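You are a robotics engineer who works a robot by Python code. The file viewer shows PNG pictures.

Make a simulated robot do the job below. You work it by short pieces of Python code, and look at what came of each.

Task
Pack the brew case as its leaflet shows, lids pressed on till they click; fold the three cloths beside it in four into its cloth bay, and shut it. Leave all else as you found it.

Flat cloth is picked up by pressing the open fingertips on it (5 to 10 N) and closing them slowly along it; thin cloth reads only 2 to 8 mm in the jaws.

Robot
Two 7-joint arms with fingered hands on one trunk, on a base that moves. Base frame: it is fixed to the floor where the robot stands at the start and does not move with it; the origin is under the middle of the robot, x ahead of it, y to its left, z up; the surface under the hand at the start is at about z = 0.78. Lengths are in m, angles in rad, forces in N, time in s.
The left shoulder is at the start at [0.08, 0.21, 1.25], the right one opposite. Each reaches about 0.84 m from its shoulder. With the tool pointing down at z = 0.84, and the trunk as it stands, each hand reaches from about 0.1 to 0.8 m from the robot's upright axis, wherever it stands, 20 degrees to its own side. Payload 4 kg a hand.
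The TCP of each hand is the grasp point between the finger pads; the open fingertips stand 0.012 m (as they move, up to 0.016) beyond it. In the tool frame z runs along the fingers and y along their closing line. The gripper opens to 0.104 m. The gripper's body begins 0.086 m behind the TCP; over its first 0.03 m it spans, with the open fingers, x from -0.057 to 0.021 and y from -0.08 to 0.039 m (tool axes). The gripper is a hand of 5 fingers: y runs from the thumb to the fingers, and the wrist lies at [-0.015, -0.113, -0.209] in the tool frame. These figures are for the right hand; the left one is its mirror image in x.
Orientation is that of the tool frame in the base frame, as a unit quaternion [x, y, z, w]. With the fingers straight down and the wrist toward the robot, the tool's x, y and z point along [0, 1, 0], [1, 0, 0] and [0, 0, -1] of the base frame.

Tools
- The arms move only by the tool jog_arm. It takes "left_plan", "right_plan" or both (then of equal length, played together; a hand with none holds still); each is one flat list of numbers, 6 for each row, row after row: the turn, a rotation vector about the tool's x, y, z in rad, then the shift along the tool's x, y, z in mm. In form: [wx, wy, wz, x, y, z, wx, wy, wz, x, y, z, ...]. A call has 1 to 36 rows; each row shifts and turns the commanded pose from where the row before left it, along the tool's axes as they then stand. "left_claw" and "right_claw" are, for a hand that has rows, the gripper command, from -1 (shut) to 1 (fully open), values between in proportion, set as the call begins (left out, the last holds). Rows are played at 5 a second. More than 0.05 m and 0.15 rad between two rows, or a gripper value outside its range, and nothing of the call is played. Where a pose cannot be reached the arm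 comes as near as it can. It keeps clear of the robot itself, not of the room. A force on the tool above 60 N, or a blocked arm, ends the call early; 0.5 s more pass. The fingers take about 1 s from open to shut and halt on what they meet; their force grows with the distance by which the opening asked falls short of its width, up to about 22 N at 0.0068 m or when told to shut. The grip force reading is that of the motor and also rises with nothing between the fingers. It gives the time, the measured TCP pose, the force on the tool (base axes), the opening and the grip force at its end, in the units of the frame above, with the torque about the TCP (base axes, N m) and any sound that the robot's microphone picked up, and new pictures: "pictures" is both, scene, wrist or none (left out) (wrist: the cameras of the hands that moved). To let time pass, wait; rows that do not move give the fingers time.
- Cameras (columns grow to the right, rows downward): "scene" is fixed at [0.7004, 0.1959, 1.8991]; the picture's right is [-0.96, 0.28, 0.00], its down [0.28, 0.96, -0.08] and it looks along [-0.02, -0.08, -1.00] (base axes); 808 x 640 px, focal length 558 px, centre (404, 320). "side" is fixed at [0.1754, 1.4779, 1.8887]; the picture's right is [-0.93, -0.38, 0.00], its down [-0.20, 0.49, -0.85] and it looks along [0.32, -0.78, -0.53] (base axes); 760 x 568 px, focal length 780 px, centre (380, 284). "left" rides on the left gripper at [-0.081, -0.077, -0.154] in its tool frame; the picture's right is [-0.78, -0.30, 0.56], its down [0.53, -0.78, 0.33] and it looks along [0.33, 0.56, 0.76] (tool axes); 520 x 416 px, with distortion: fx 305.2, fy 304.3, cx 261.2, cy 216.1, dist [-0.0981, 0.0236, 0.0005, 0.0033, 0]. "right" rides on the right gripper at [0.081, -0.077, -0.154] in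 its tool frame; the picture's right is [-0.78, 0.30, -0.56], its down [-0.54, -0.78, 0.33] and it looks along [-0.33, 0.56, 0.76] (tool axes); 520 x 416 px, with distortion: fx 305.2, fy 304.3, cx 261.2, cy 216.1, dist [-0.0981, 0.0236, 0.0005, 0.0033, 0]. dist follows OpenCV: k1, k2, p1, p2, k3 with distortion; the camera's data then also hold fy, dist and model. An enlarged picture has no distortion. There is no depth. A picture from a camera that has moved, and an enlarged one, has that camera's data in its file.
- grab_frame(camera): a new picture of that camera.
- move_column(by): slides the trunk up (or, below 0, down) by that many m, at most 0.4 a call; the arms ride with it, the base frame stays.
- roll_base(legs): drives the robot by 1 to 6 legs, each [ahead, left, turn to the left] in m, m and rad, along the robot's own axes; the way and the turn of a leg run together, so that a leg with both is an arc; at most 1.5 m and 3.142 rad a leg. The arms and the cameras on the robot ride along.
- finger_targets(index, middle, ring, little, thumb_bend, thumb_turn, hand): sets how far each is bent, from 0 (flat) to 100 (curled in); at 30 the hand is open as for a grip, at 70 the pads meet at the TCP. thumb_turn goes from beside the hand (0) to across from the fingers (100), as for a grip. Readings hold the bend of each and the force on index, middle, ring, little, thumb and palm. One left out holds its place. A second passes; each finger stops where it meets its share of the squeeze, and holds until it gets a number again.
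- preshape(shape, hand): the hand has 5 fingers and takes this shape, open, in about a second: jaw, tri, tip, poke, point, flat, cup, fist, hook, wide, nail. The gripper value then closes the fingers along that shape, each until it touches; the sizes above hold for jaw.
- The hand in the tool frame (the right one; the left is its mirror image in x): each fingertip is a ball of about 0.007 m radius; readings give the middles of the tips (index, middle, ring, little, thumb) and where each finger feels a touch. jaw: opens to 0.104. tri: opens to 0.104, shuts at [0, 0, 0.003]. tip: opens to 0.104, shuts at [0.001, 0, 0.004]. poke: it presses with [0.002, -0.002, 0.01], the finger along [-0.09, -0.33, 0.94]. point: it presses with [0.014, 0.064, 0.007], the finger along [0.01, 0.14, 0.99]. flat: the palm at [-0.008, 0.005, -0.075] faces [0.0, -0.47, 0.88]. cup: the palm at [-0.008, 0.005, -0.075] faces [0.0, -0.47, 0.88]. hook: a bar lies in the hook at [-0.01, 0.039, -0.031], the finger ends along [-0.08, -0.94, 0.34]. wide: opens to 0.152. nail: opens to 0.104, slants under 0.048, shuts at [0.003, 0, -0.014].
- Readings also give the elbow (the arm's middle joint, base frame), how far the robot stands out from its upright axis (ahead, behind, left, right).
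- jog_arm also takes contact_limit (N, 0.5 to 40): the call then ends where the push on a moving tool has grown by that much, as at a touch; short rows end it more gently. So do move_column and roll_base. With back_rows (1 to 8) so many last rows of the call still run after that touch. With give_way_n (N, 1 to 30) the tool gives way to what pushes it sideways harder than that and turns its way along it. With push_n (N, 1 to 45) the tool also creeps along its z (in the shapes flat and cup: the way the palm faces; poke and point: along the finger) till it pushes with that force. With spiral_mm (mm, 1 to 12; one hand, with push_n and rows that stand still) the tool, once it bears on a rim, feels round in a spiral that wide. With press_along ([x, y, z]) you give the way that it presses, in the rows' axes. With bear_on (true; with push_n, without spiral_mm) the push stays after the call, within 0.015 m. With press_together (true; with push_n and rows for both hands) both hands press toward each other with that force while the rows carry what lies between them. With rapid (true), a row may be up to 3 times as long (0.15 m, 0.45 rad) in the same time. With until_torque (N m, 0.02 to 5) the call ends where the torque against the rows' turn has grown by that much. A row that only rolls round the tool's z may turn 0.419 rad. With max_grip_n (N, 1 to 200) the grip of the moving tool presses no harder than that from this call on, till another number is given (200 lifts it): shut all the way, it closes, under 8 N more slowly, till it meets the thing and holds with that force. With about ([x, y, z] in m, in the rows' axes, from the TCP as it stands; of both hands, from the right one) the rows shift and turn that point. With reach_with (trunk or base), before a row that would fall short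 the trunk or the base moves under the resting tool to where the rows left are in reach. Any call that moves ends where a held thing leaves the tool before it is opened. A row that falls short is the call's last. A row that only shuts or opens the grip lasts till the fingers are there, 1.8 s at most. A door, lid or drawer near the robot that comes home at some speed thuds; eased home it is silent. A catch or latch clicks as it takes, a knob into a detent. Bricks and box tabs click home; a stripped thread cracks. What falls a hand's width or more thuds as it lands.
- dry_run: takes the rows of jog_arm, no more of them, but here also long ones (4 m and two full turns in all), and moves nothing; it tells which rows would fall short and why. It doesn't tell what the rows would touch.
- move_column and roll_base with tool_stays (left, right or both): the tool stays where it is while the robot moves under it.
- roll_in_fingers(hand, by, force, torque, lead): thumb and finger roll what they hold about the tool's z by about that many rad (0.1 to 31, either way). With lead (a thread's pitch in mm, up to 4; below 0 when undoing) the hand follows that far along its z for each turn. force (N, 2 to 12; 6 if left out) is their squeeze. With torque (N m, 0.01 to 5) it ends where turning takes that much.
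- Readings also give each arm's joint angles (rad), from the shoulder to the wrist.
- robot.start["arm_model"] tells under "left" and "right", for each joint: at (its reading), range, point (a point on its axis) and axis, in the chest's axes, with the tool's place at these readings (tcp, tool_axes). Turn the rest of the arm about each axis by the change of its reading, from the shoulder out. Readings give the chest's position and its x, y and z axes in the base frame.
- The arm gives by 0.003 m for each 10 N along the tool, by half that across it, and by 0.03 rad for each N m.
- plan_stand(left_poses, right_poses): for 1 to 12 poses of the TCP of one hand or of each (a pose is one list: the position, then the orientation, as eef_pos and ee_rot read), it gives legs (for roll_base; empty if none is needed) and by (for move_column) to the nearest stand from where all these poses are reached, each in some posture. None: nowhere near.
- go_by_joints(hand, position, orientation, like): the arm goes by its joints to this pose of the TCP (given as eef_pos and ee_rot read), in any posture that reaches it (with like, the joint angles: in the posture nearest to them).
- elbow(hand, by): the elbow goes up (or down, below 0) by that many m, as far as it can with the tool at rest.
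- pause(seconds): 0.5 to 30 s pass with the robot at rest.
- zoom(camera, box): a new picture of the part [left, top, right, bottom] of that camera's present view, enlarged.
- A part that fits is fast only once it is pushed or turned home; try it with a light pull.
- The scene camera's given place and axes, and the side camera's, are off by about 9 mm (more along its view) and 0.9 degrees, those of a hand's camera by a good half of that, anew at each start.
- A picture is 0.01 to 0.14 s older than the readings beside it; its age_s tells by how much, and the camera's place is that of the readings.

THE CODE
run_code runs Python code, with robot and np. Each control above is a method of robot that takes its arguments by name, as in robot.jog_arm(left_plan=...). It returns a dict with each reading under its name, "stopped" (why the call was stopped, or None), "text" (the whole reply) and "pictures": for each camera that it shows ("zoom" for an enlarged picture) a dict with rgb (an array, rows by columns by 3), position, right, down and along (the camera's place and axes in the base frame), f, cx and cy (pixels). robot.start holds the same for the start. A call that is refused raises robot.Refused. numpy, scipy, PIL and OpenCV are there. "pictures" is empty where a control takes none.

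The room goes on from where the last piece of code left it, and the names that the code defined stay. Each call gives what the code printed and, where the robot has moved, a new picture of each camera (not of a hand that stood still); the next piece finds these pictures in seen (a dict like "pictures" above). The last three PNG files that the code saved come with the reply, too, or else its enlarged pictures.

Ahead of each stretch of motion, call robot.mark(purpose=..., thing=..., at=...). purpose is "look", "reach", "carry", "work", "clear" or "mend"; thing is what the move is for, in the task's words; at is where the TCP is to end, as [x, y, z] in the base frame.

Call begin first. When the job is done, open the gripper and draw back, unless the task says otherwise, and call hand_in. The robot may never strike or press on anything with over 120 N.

Request:
begin()

```text
The code runs in /workdir/runs/start0.
clock: 0.0
left_eef_pos: [0.5203, 0.2835, 1.1979]
left_ee_rot: [0.707, 0.707, -0.001, -0.001]
left_contact_force: [0.0, 0.0, 0.0]
left_moment: [0.0, 0.0, 0.0]
left_grip_width: 0.1036
left_grip_force: 0.1
left_shape: jaw
left_bend: [30.0, 30.0, 30.0, 30.0, 30.0, 97.0]
left_finger forces: [0.0, 0.0, 0.0, 0.1, 0.0, 0.0]
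left_fingertips: [[-0.0065, 0.0577, 0.0027], [0.0111, 0.0584, 0.0043], [0.0278, 0.0603, 0.0], [0.0433, 0.0567, -0.0194], [0.0009, -0.0589, 0.0019]]
left_joint angles: [0.686, 1.283, -0.52, 1.679, 0.796, -2.018, 0.33]
left_elbow: [0.293, 0.397, 1.148]
right_eef_pos: [0.57, -0.1594, 1.2107]
right_ee_rot: [0.707, 0.707, -0.001, -0.001]
right_contact_force: [0.0, 0.0, 0.0]
right_moment: [0.0, 0.0, 0.0]
right_grip_width: 0.1036
right_grip_force: 0.1
right_shape: jaw
right_bend: [30.0, 30.0, 30.0, 30.0, 30.0, 97.0]
right_finger forces: [0.0, 0.0, 0.0, 0.0, 0.0, 0.0]
right_fingertips: [[0.0063, 0.0575, 0.0027], [-0.0108, 0.0589, 0.0038], [-0.0283, 0.0588, 0.0001], [-0.0432, 0.057, -0.0192], [0.0003, -0.0589, 0.0019]]
right_joint angles: [-0.393, 1.311, 0.407, 1.501, -0.534, -2.018, -0.278]
right_elbow: [0.34, -0.094, 1.155]
trunk travel left (down, up): [-0.625, 0.215]
robot x, y, heading: [0.0022, 0.0005, 0.001]
stands out: [0.65, 0.27, 0.47, 0.29]
chest position: [0.0039, 0.0011, 1.2499]
chest axes: [[1.0, 0.0, -0.0031], [0.0, 1.0, -0.0009], [0.0031, 0.0009, 1.0]]
at 0 s; pictures: scene, right, left, side
```

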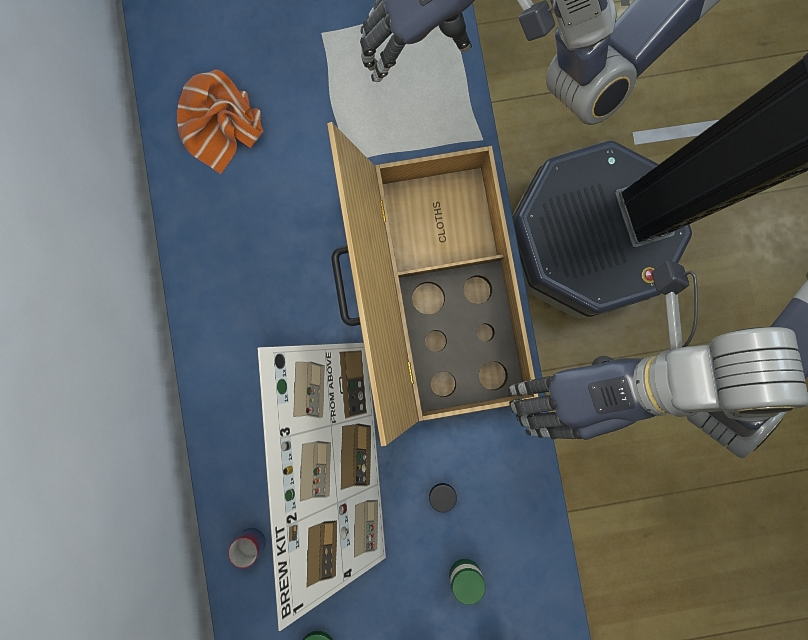

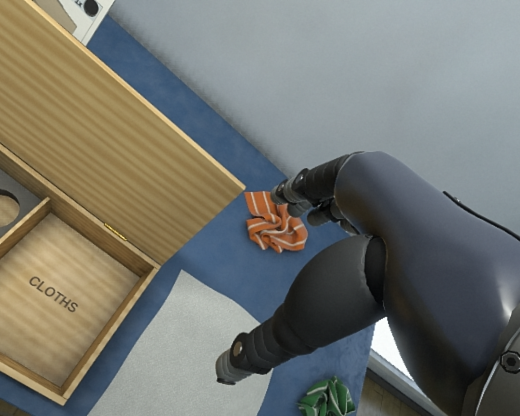

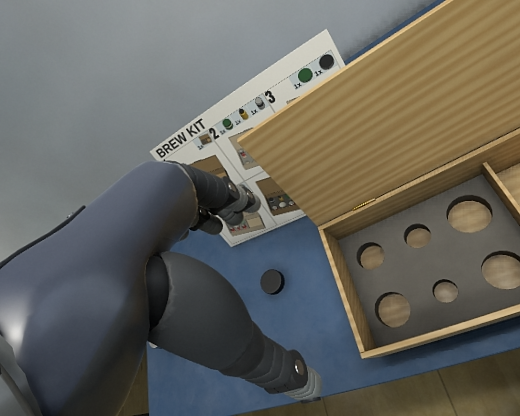

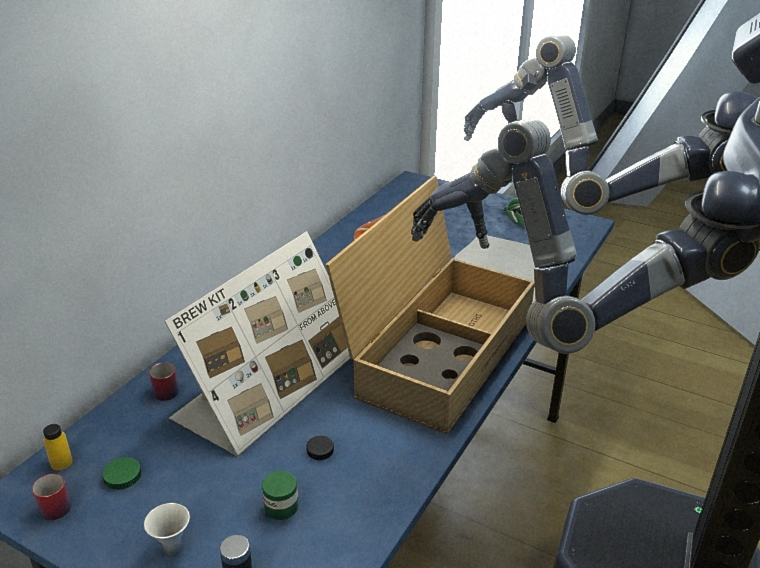

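```python
import numpy as np
from PIL import Image
print(robot.start.keys())
for c,p in robot.start['pictures'].items():
    print(c,{k:v for k,v in p.items() if k!='rgb'})
z=robot.zoom(camera='scene',box=[240,330,400,640])
print(z.keys(), z['pictures'].keys())
im=z['pictures']['zoom']['rgb']; print(im.shape)
Image.fromarray(im).rotate(-90,expand=True).save('a.png')
z=robot.zoom(camera='side',box=[160,220,370,460])
Image.fromarray(z['pictures']['zoom']['rgb']).save('b.png')
print(robot.start['arm_model'])
```

```text
dict_keys(['stopped', 'text', 'clock', 'left_eef_pos', 'left_ee_rot', 'left_contact_force', 'left_moment', 'left_grip_width', 'left_grip_force', 'left_shape', 'left_bend', 'left_finger forces', 'left_fingertips', 'left_joint angles', 'left_elbow', 'right_eef_pos', 'right_ee_rot', 'right_contact_force', 'right_moment', 'right_grip_width', 'right_grip_force', 'right_shape', 'right_bend', 'right_finger forces', 'right_fingertips', 'right_joint angles', 'right_elbow', 'trunk travel left (down, up)', 'robot x, y, heading', 'stands out', 'chest position', 'chest axes', 'pictures', 'arm_model'])
scene {'position': array([0.7004, 0.1959, 1.8991]), 'right': array([-0.9611,  0.2761,  0.    ]), 'down': array([ 0.2752,  0.9578, -0.0833]), 'along': array([-0.023 , -0.0801, -0.9965]), 'f': 558.3, 'cx': 404.0, 'cy': 320.0, 'age_s': 0.053}
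right {'position': array([ 0.4933, -0.0782,  1.3662]), 'right': array([ 0.2982, -0.7759,  0.5559]), 'down': array([-0.776 , -0.5362, -0.3321]), 'along': array([ 0.5558, -0.3324, -0.762 ]), 'f': 305.2, 'cx': 261.2, 'cy': 216.1, 'fy': 304.3, 'dist': array([-0.0981,  0.0236,  0.0005,  0.0033,  0.    ]), 'model': 'radial', 'age_s': 0.038}
left {'position': array([0.4444, 0.2016, 1.3533]), 'right': array([-0.296 , -0.7761, -0.5568]), 'down': array([-0.7789,  0.5335, -0.3295]), 'along': array([ 0.5528,  0.3362, -0.7624]), 'f': 305.2, 'cx': 261.2, 'cy': 216.1, 'fy': 304.3, 'dist': array([-0.0981,  0.0236,  0.0005,  0.0033,  0.    ]), 'model': 'radial', 'age_s': 0.031}
side {'position': array([0.1754, 1.4779, 1.8887]), 'right': array([-0.9253, -0.3793,  0.    ]), 'down': array([-0.2022,  0.4934, -0.846 ]), 'along': array([ 0.3209, -0.7828, -0.5332]), 'f': 780.3, 'cx': 380.0, 'cy': 284.0, 'age_s': 0.035}
dict_keys(['stopped', 'text', '2.06 times; it has an f, cx and cy of its own', 'pictures']) dict_keys(['zoom'])
(640, 808, 3)
{'left': {'at': [0.68539, 1.28212, -0.51976, 1.6797, 0.7957, -2.01795, 0.33004], 'range': [[-1.8675, 1.8675], [-1.15192, 2.16421], [-2.56563, 2.56563], [0.03491, 2.56563], [-2.86234, 2.86234], [-2.00713, 2.00713], [-3.00197, 3.00197]], 'point': [[0.0759, 0.2088, 0.0705], [0.0761, 0.2089, 0.0005], [0.143, 0.2635, -0.0248], [0.289, 0.3956, -0.1007], [0.3134, 0.3558, -0.0144], [0.3989, 0.296, 0.1608], [0.4412, 0.2961, 0.105]], 'axis': [[-0.0031, -0.0009, 1.0], [0.633, -0.7742, 0.0013], [-0.743, -0.6071, 0.2819], [0.4414, -0.761, -0.4755], [-0.4194, 0.2934, -0.8591], [-0.2578, -0.9459, -0.1972], [-0.6035, -0.0018, 0.7974]], 'slides': [False, False, False, False, False, False, False], 'tcp': [0.5129, 0.2814, -0.0482], 'tool_axes': [[-0.0007, 1.0, 0.0017], [1.0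, 0.0007, 0.0021], [0.0021, 0.0017, -1.0]]}, 'right': {'at': [-0.39287, 1.30987, 0.40614, 1.50081, -0.53425, -2.01778, -0.27838], 'range': [[-1.8675, 1.8675], [-1.15192, 2.16421], [-2.56563, 2.56563], [0.03491, 2.56563], [-2.86234, 2.86234], [-2.00713, 2.00713], [-3.00197, 3.00197]], 'point': [[0.0759, -0.2112, 0.0701], [0.0761, -0.2111, 0.0001], [0.1565, -0.1778, -0.0228], [0.3368, -0.0946, -0.0941], [0.3607, -0.1262, -0.0044], [0.4482, -0.1769, 0.1728], [0.4905, -0.1768, 0.1171]], 'axis': [[0.0031, 0.0009, -1.0], [0.3828, -0.9238, 0.0004], [0.8934, 0.3701, -0.2548], [0.2587, -0.8873, -0.3817], [0.4289, -0.2486, 0.8685], [-0.2181, -0.9615, -0.1675], [0.6052, 0.0014, -0.7961]], 'slides': [False, False, False, False, False, False, False], 'tcp': [0.5625, -0.1616, -0.0359], 'tool_axes': [[-0.0007, 1.0, 0.0012], [1.0, 0.0007, 0.0042], [0.0042, 0.0012, -1.0]]}}
at 0 s; pictures: a.png, b.png
```

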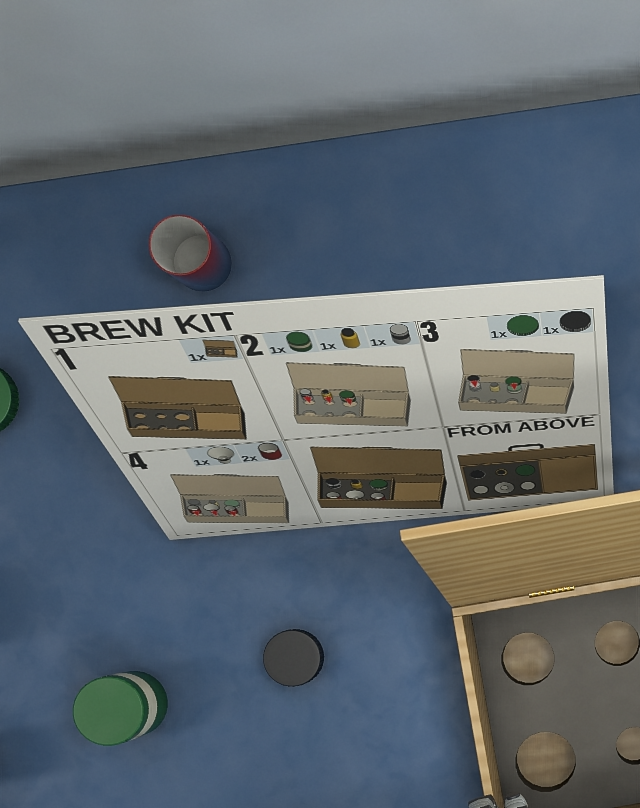

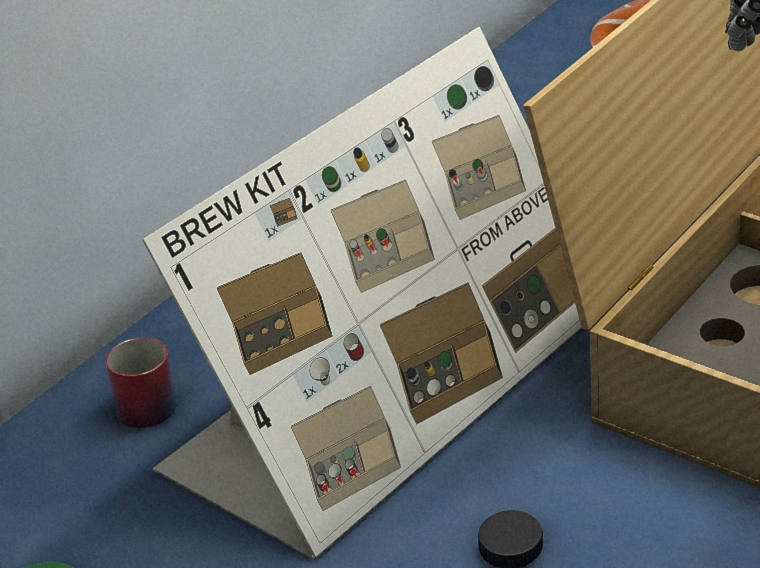

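```python
def Z(cam,box,name,rot=0):
    z=robot.zoom(camera=cam,box=box)
    p=z['pictures']['zoom']
    im=Image.fromarray(p['rgb'])
    if rot: im=im.rotate(rot,expand=True)
    im.save(name); return p
p=Z('side',[225,255,325,355],'a.png')
p=Z('side',[215,335,345,440],'b.png')
p=Z('scene',[262,335,382,525],'c.png',-90)
```

```text
at 0 s; pictures: a.png, b.png, c.png
```

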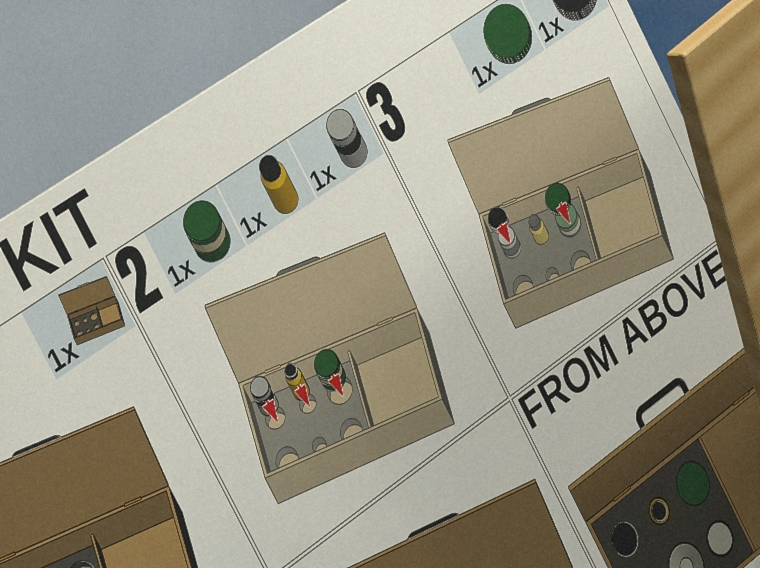

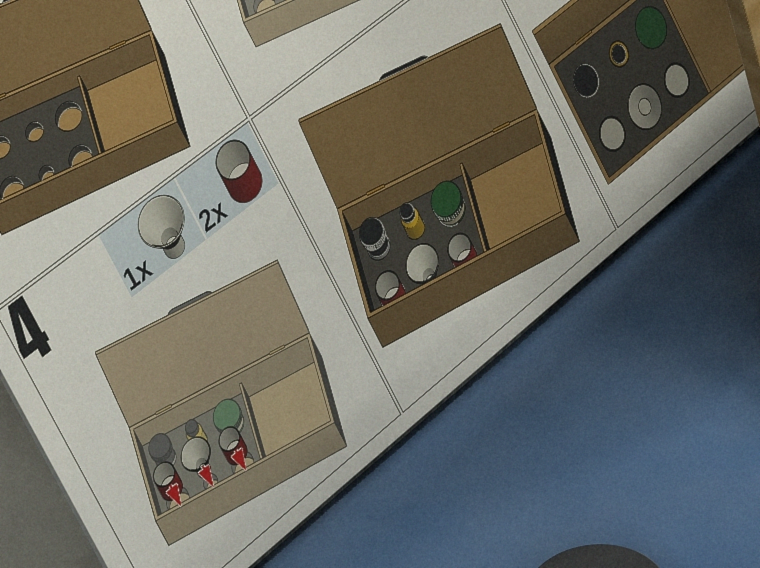

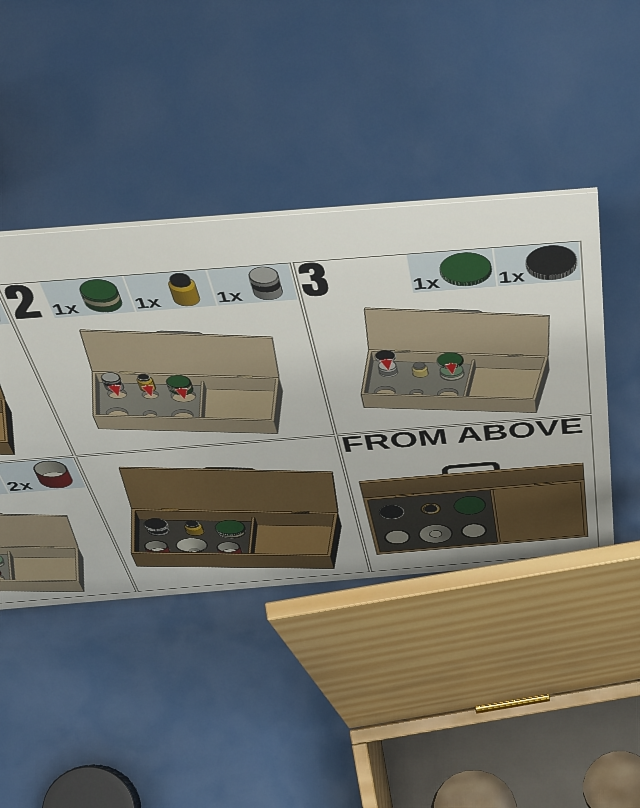

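```python
p=Z('side',[10,400,220,568],'a.png')
p=Z('side',[180,420,380,568],'b.png')
p=Z('side',[340,160,620,370],'c.png')
```

```text
at 0 s; pictures: a.png, b.png, c.png
```

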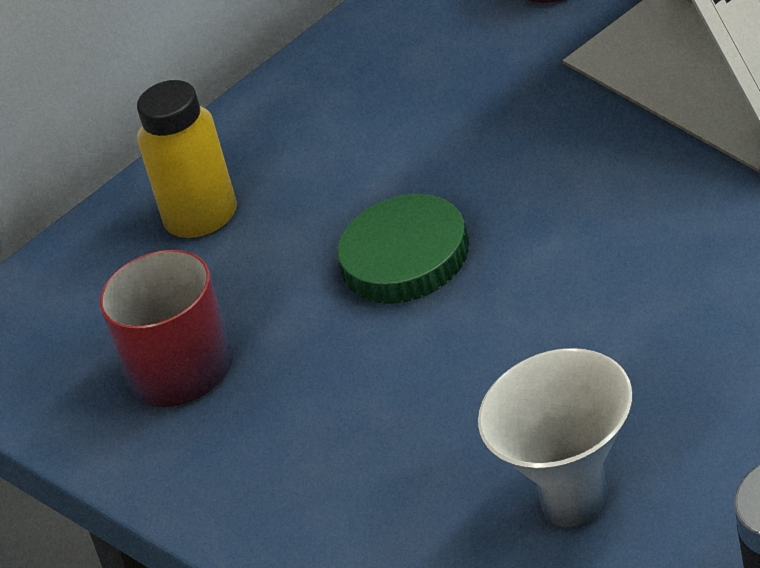

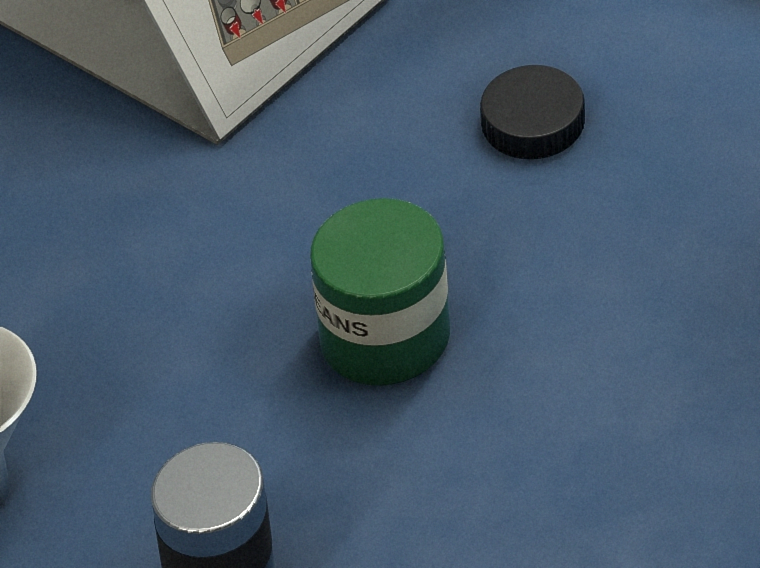

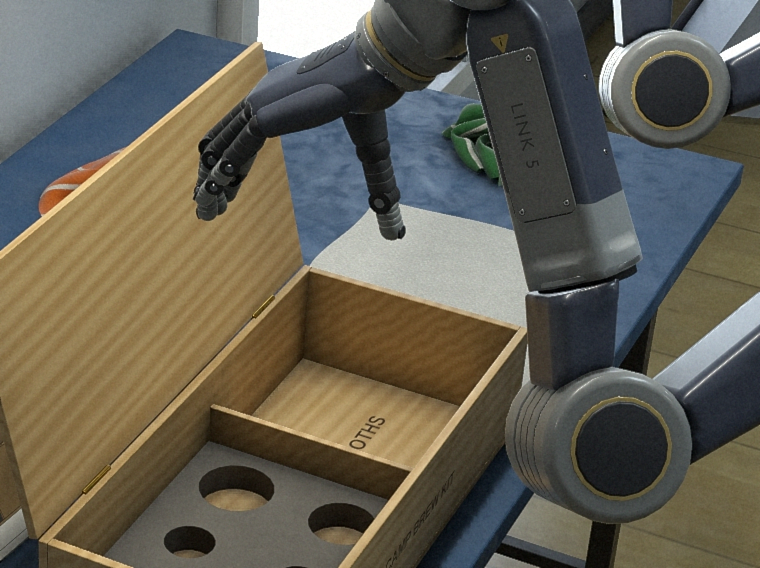

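```python
p=Z('scene',[300,0,500,180],'a.png')
p=Z('scene',[150,50,290,190],'b.png')
p=Z('right',[60,150,380,416],'c.png')
```

```text
at 0 s; pictures: a.png, b.png, c.png
```

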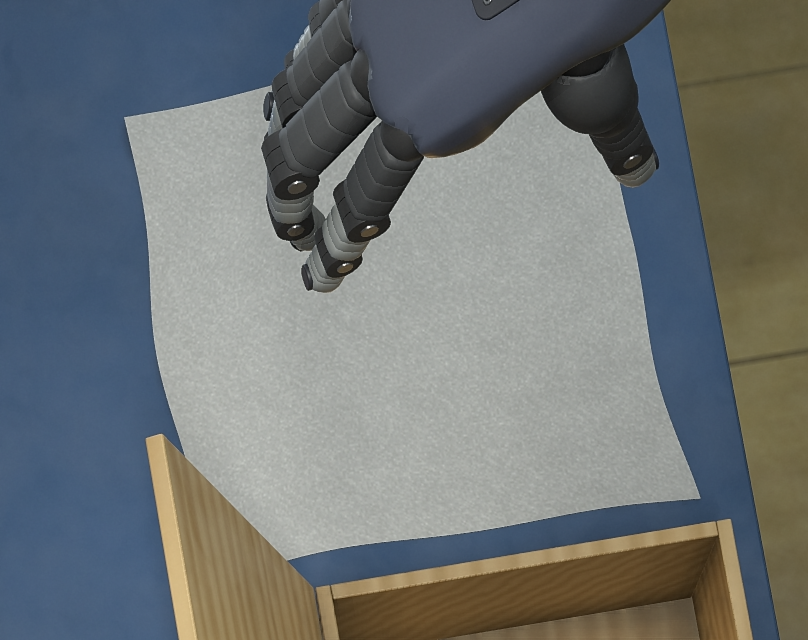

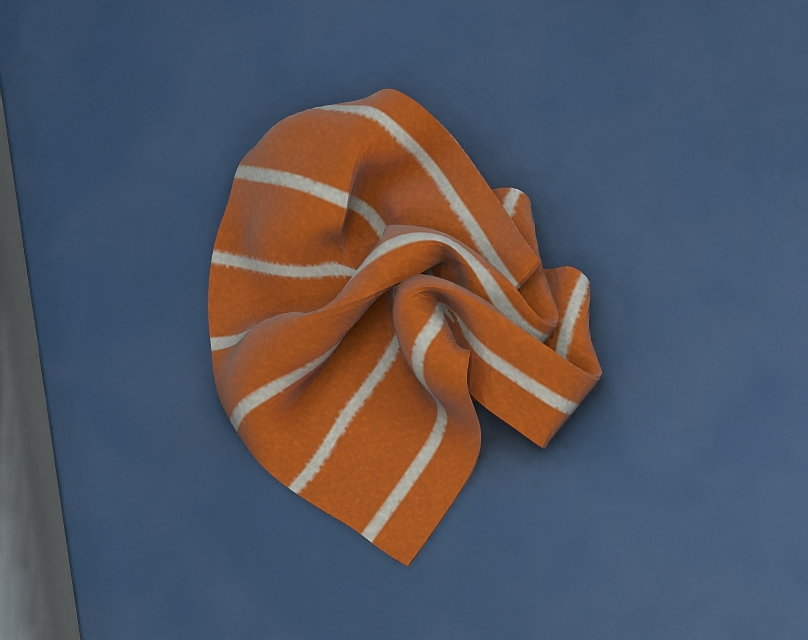

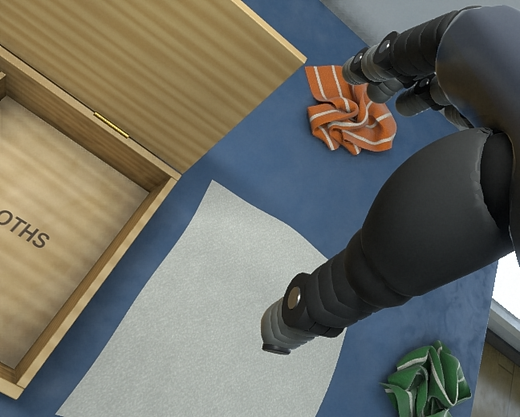

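```python
lib = r'''
import numpy as np, cv2
from PIL import Image, ImageDraw
from scipy.spatial.transform import Rotation as Rot, Slerp
from scipy.optimize import least_squares
np.set_printoptions(precision=4,suppress=True,linewidth=160)
def camR(p): return np.array([p['right'],p['down'],p['along']],float).T
def Kd(p):
    K=np.array([[p['f'],0,p['cx']],[0,p.get('fy',p['f']),p['cy']],[0,0,1.]])
    d=np.array(p['dist'],float) if 'dist' in p and p['dist'] is not None else np.zeros(5)
    return K,d
def ray(p,uv):
    K,d=Kd(p)
    n=cv2.undistortPointsIter(np.array(uv,float).reshape(-1,1,2),K,d,None,None,(3,50,1e-9)).reshape(-1,2)
    v=np.c_[n,np.ones(len(n))]@camR(p).T
    v/=np.linalg.norm(v,axis=1,keepdims=True)
    return v if np.ndim(uv)>1 else v[0]
def onz(p,uv,z):
    v=ray(p,uv); o=np.array(p['position'])
    t=(z-o[2])/v[...,2]
    return o+v*(t[...,None] if np.ndim(t) else t)
def proj(p,X):
    X=np.array(X,float); K,d=Kd(p)
    Y=(X.reshape(-1,3)-p['position'])@camR(p)
    x=Y[:,0]/Y[:,2]; y=Y[:,1]/Y[:,2]; r2=x*x+y*y
    k=1+d[0]*r2+d[1]*r2*r2+d[4]*r2**3
    xd=x*k+2*d[2]*x*y+d[3]*(r2+2*x*x); yd=y*k+d[2]*(r2+2*y*y)+2*d[3]*x*y
    uv=np.c_[K[0,0]*xd+K[0,2],K[1,1]*yd+K[1,2]]
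    uv[Y[:,2]<=0]=-1e4
    return uv if X.ndim>1 else uv[0]
def tri(obs):
    A=np.zeros((3,3)); b=np.zeros(3)
    for p,uv in obs:
        v=ray(p,uv); M=np.eye(3)-np.outer(v,v); A+=M; b+=M@p['position']
    X=np.linalg.solve(A,b)
    return X,[float(np.linalg.norm(proj(p,X)-uv)) for p,uv in obs]
def ortho(p,xr,yr,z,res=0.001,grid=0.05,name=None):
    # up = +x, left = +y
    xs=np.arange(xr[1],xr[0],-res); ys=np.arange(yr[1],yr[0],-res)
    XX,YY=np.meshgrid(xs,ys,indexing='ij')
    uv=proj(p,np.c_[XX.ravel(),YY.ravel(),np.full(XX.size,z)]).astype(np.float32)
    im=cv2.remap(np.ascontiguousarray(p['rgb']),uv[:,0].reshape(XX.shape),uv[:,1].reshape(XX.shape),cv2.INTER_CUBIC)
    raw=im.copy()
    if grid:
        ov=im.copy()
        for x in np.arange(np.ceil(xr[0]/grid)*grid,xr[1],grid):
            r=int(round((xr[1]-x)/res)); cv2.line(ov,(0,r),(im.shape[1],r),(255,255,0),1)
        for y in np.arange(np.ceil(yr[0]/grid)*grid,yr[1],grid):
            c=int(round((yr[1]-y)/res)); cv2.line(ov,(c,0),(c,im.shape[0]),(255,255,0),1)
        im=cv2.addWeighted(ov,0.3,im,0.7,0)
        for x in np.arange(np.ceil(xr[0]/grid)*grid,xr[1],grid):
            r=int(round((xr[1]-x)/res)); cv2.putText(im,'%.2f'%x,(2,r-2),0,0.4,(255,255,255),1)
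        for y in np.arange(np.ceil(yr[0]/grid)*grid,yr[1],grid):
            c=int(round((yr[1]-y)/res)); cv2.putText(im,'%.2f'%y,(c+2,12),0,0.35,(255,255,255),1)
    if name: Image.fromarray(im).save(name)
    return raw
'''
open('lib.py','w').write(lib); exec(lib)
S0=robot.start['pictures']
ortho(S0['scene'],(0.25,1.3),(-0.65,0.85),0.78,0.0014,0.1,'a.png')
ortho(S0['side'],(0.25,1.3),(-1.1,1.2),0.78,0.002,0.1,'b.png')
ortho(S0['right'],(0.25,1.4),(-1.2,0.2),0.78,0.0014,0.1,'c.png')
```

```text
at 0 s; pictures: a.png, b.png, c.png
```

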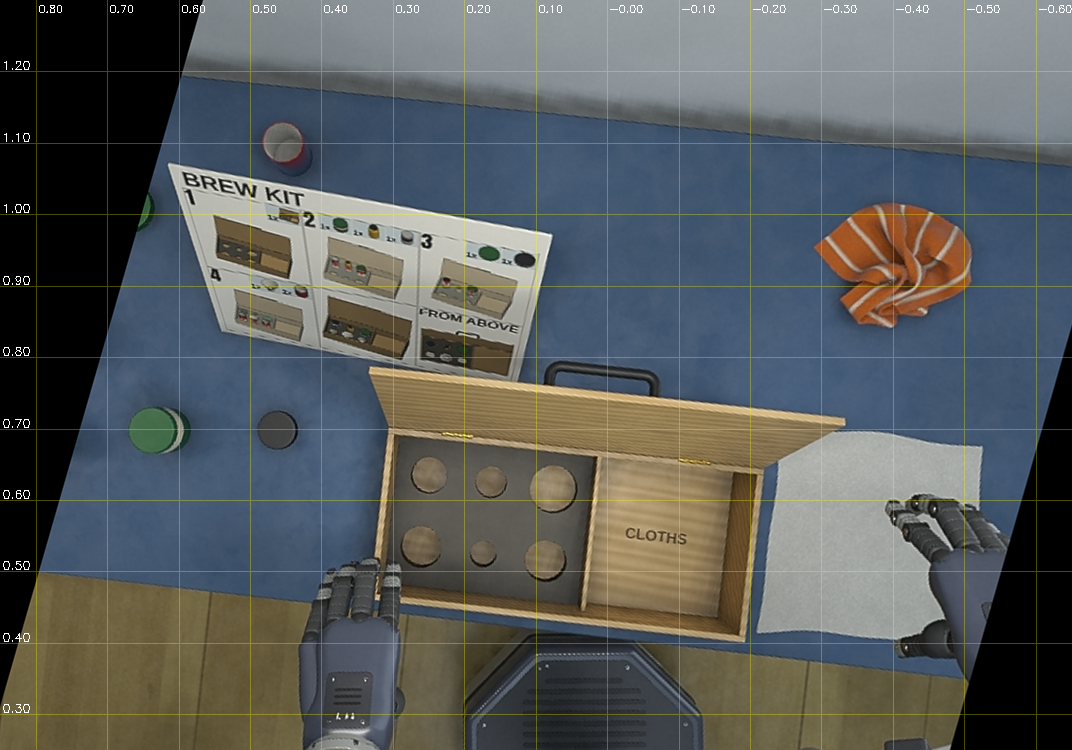

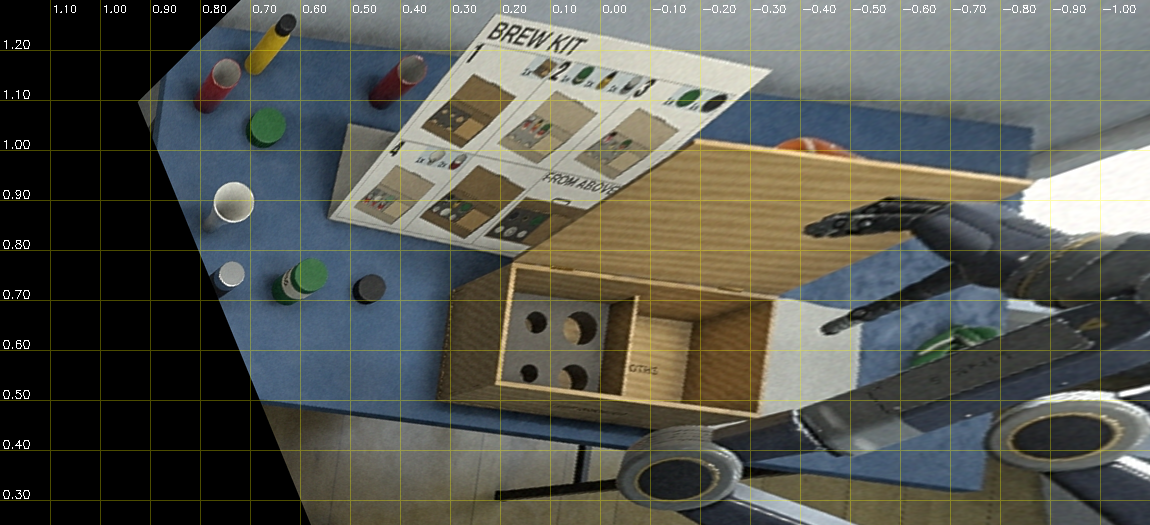

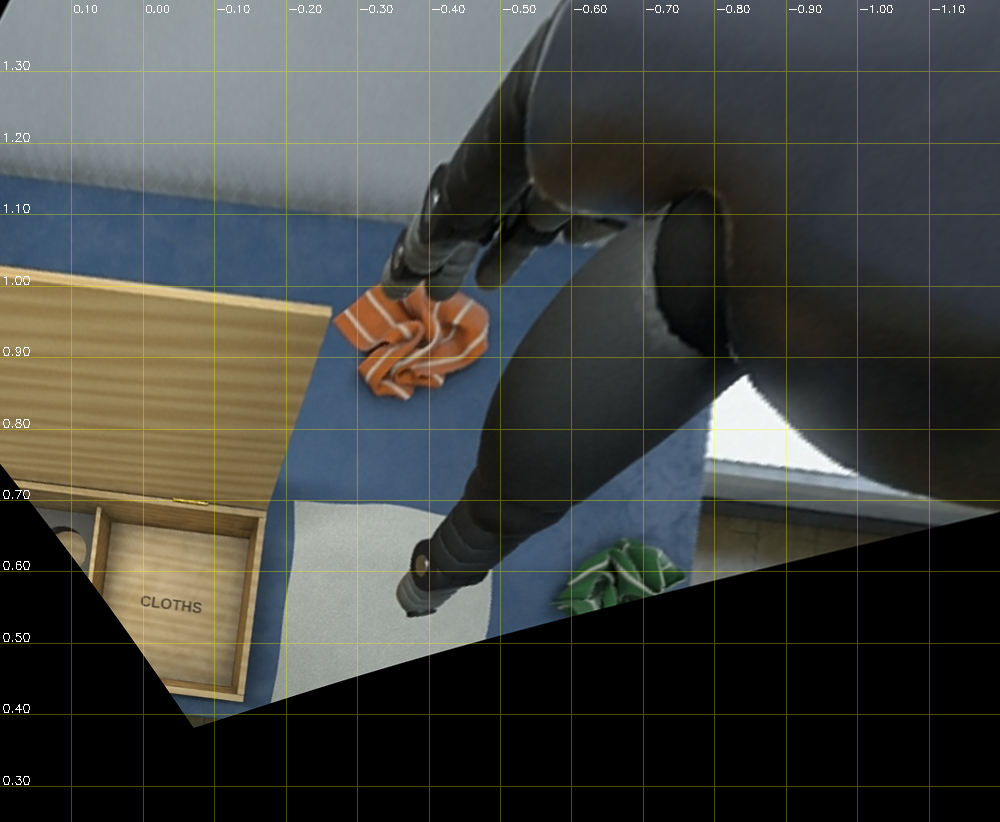

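```python
ZS={}
ZS['sc_case1']=Z('scene',[370,255,570,425],'a.png')
ZS['sc_case2']=Z('scene',[320,115,520,285],'b.png')
ZS['sd_case']=Z('side',[320,250,550,435],'c.png')
for k,p in ZS.items(): print(k,{a:b for a,b in p.items() if a!='rgb'})
```

```text
sc_case1 {'position': array([0.7004, 0.1959, 1.8991]), 'right': array([-0.9611,  0.2761,  0.    ]), 'down': array([ 0.2752,  0.9578, -0.0833]), 'along': array([-0.023 , -0.0801, -0.9965]), 'f': 2102.0, 'cx': 155.5, 'cy': 244.7, 'age_s': 0.053}
sc_case2 {'position': array([0.7004, 0.1959, 1.8991]), 'right': array([-0.9611,  0.2761,  0.    ]), 'down': array([ 0.2752,  0.9578, -0.0833]), 'along': array([-0.023 , -0.0801, -0.9965]), 'f': 2102.0, 'cx': 343.8, 'cy': 771.8, 'age_s': 0.053}
sd_case {'position': array([0.1754, 1.4779, 1.8887]), 'right': array([-0.9253, -0.3793,  0.    ]), 'down': array([-0.2022,  0.4934, -0.846 ]), 'along': array([ 0.3209, -0.7828, -0.5332]), 'f': 2395.7, 'cx': 211.1, 'cy': 104.4, 'age_s': 0.035}
at 0 s; pictures: a.png, b.png, c.png
```

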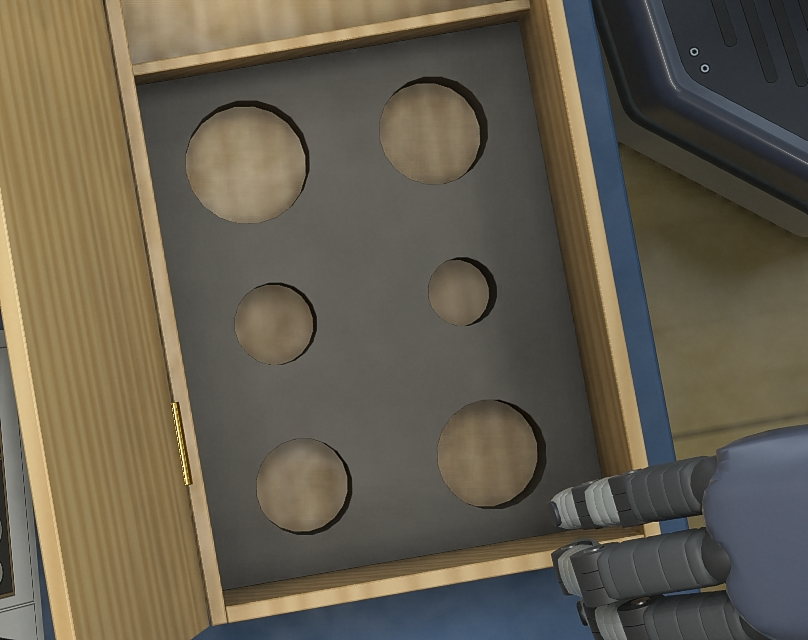

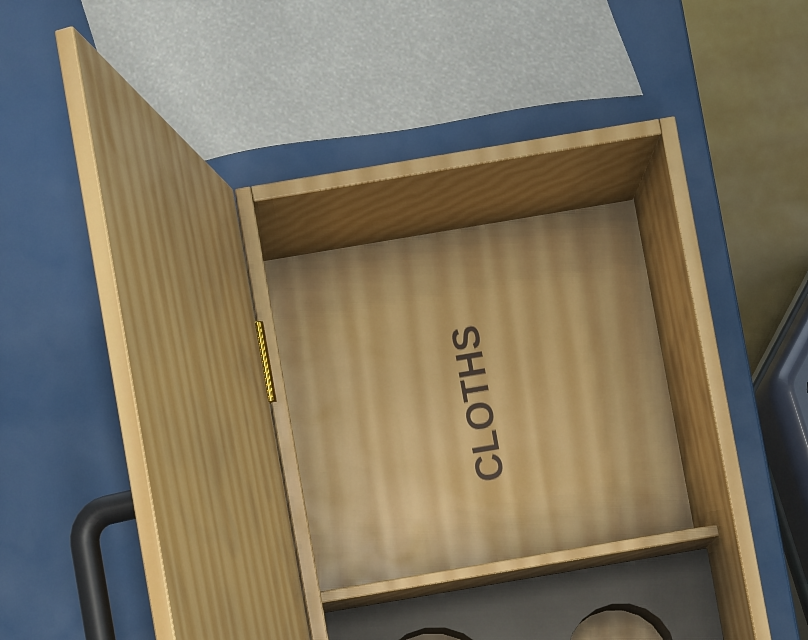

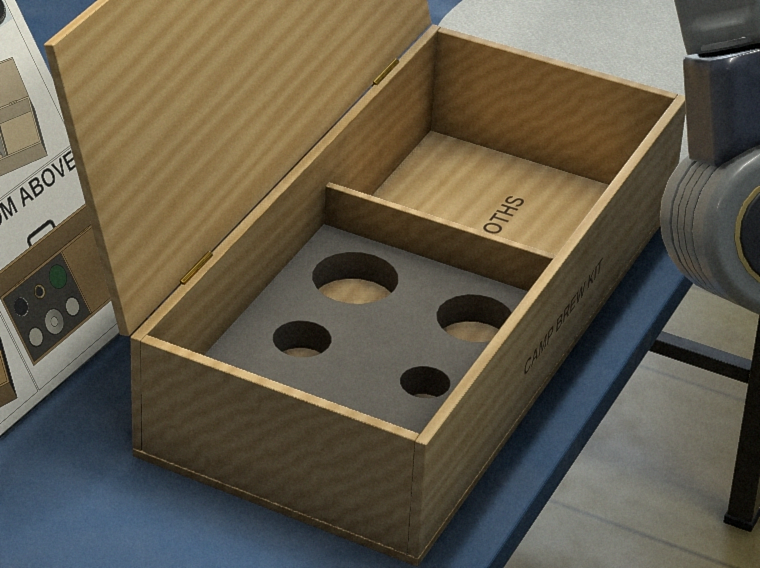

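```python
ZS['l_case']=Z('left',[300,160,520,370],'a.png')
ZS['r_case']=Z('right',[0,170,260,416],'b.png')
ZS['sc_lh']=Z('scene',[490,360,610,455],'c.png')
for k,p in ZS.items(): print(k,{a:b for a,b in p.items() if a!='rgb'})
```

```text
sc_case1 {'position': array([0.7004, 0.1959, 1.8991]), 'right': array([-0.9611,  0.2761,  0.    ]), 'down': array([ 0.2752,  0.9578, -0.0833]), 'along': array([-0.023 , -0.0801, -0.9965]), 'f': 2102.0, 'cx': 155.5, 'cy': 244.7, 'age_s': 0.053}
sc_case2 {'position': array([0.7004, 0.1959, 1.8991]), 'right': array([-0.9611,  0.2761,  0.    ]), 'down': array([ 0.2752,  0.9578, -0.0833]), 'along': array([-0.023 , -0.0801, -0.9965]), 'f': 2102.0, 'cx': 343.8, 'cy': 771.8, 'age_s': 0.053}
sd_case {'position': array([0.1754, 1.4779, 1.8887]), 'right': array([-0.9253, -0.3793,  0.    ]), 'down': array([-0.2022,  0.4934, -0.846 ]), 'along': array([ 0.3209, -0.7828, -0.5332]), 'f': 2395.7, 'cx': 211.1, 'cy': 104.4, 'age_s': 0.035}
l_case {'position': array([0.4444, 0.2016, 1.3533]), 'right': array([-0.296 , -0.7761, -0.5568]), 'down': array([-0.7789,  0.5335, -0.3295]), 'along': array([ 0.5528,  0.3362, -0.7624]), 'f': 562.1, 'cx': -32.3, 'cy': 110.4, 'age_s': 0.031}
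r_case {'position': array([ 0.4933, -0.0782,  1.3662]), 'right': array([ 0.2982, -0.7759,  0.5559]), 'down': array([-0.776 , -0.5362, -0.3321]), 'along': array([ 0.5558, -0.3324, -0.762 ]), 'f': 468.1, 'cx': 463.6, 'cy': 76.8, 'age_s': 0.038}
sc_lh {'position': array([0.7004, 0.1959, 1.8991]), 'right': array([-0.9611,  0.2761,  0.    ]), 'down': array([ 0.2752,  0.9578, -0.0833]), 'along': array([-0.023 , -0.0801, -0.9965]), 'f': 3759.5, 'cx': -579.1, 'cy': -269.2, 'age_s': 0.053}
at 0 s; pictures: a.png, b.png, c.png
```

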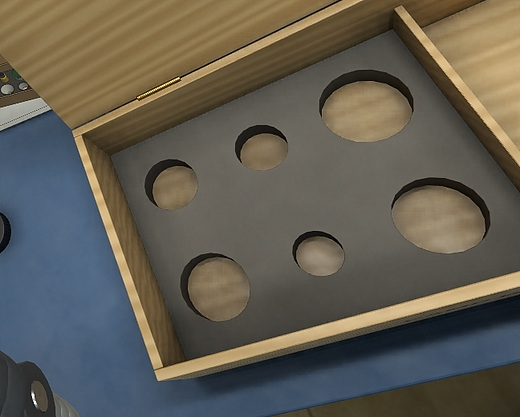

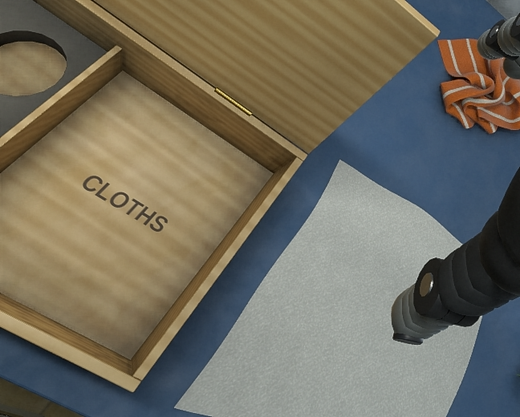

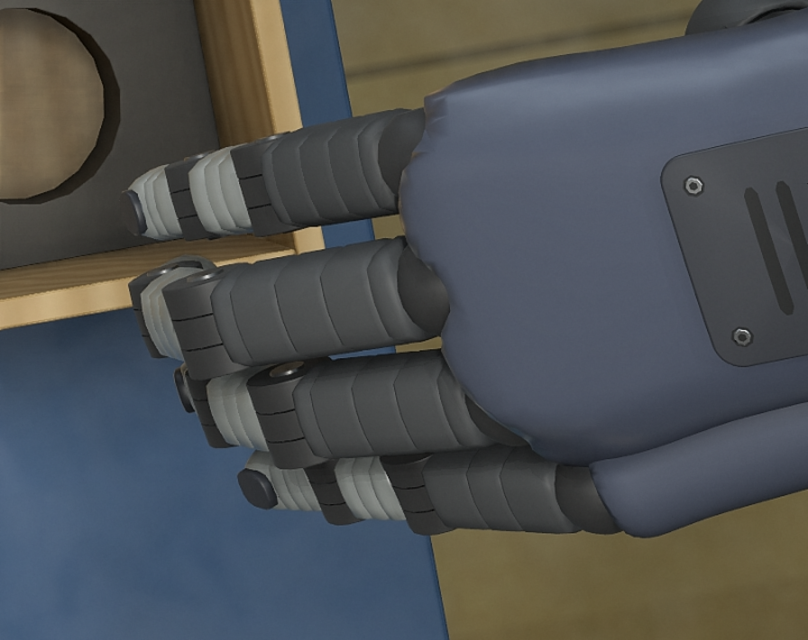

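```python
ZS['sd_hands']=Z('side',[395,85,555,255],'a.png')
ZS['sc_rh']=Z('scene',[350,0,480,100],'b.png')
ZS['sd_far']=Z('side',[390,160,630,300],'c.png')
def pose(r,h): return np.array(r[h+'_eef_pos']),Rot.from_quat(r[h+'_ee_rot'])
def tips(r,h):
    p,R=pose(r,h); return p+R.apply(np.array(r[h+'_fingertips']))
for h in ['left','right']:
    T=tips(robot.start,h); print(h,T)
    for k in ['sd_hands','sc_rh','sc_lh']: print(k,proj(ZS[k],T).round(0).tolist())
    print(proj(S0[h],T))
```

```text
left [[0.578  0.277  1.195 ]
 [0.5787 0.2946 1.1934]
 [0.5806 0.3113 1.1977]
 [0.5771 0.3268 1.2171]
 [0.4614 0.2844 1.1962]]
sd_hands [[213.0, 507.0], [201.0, 524.0], [187.0, 530.0], [185.0, 513.0], [414.0, 551.0]]
sc_rh [[1032.0, 2499.0], [1053.0, 2585.0], [1072.0, 2670.0], [1135.0, 2755.0], [1598.0, 2374.0]]
sc_lh [[175.0, 284.0], [198.0, 376.0], [219.0, 469.0], [286.0, 560.0], [788.0, 148.0]]
[[247.4177 199.9464]
 [230.5067 213.0213]
 [210.0741 220.9635]
 [177.6721 227.5727]
 [295.9735 372.3802]]
right [[ 0.6275 -0.1531  1.2078]
 [ 0.6289 -0.1702  1.2067]
 [ 0.6288 -0.1877  1.2104]
 [ 0.6271 -0.2026  1.2297]
 [ 0.5111 -0.1591  1.209 ]]
sd_hands [[355.0, 197.0], [360.0, 190.0], [368.0, 176.0], [378.0, 143.0], [524.0, 218.0]]
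sc_rh [[209.0, 556.0], [180.0, 484.0], [156.0, 397.0], [140.0, 275.0], [740.0, 377.0]]
sc_lh [[-717.0, -1822.0], [-748.0, -1900.0], [-773.0, -1994.0], [-791.0, -2126.0], [-141.0, -2015.0]]
[[275.1996 200.3752]
 [292.2859 212.1861]
 [312.5078 223.0877]
 [344.9293 227.447 ]
 [224.8191 370.8504]]
at 0 s; pictures: a.png, b.png, c.png
```

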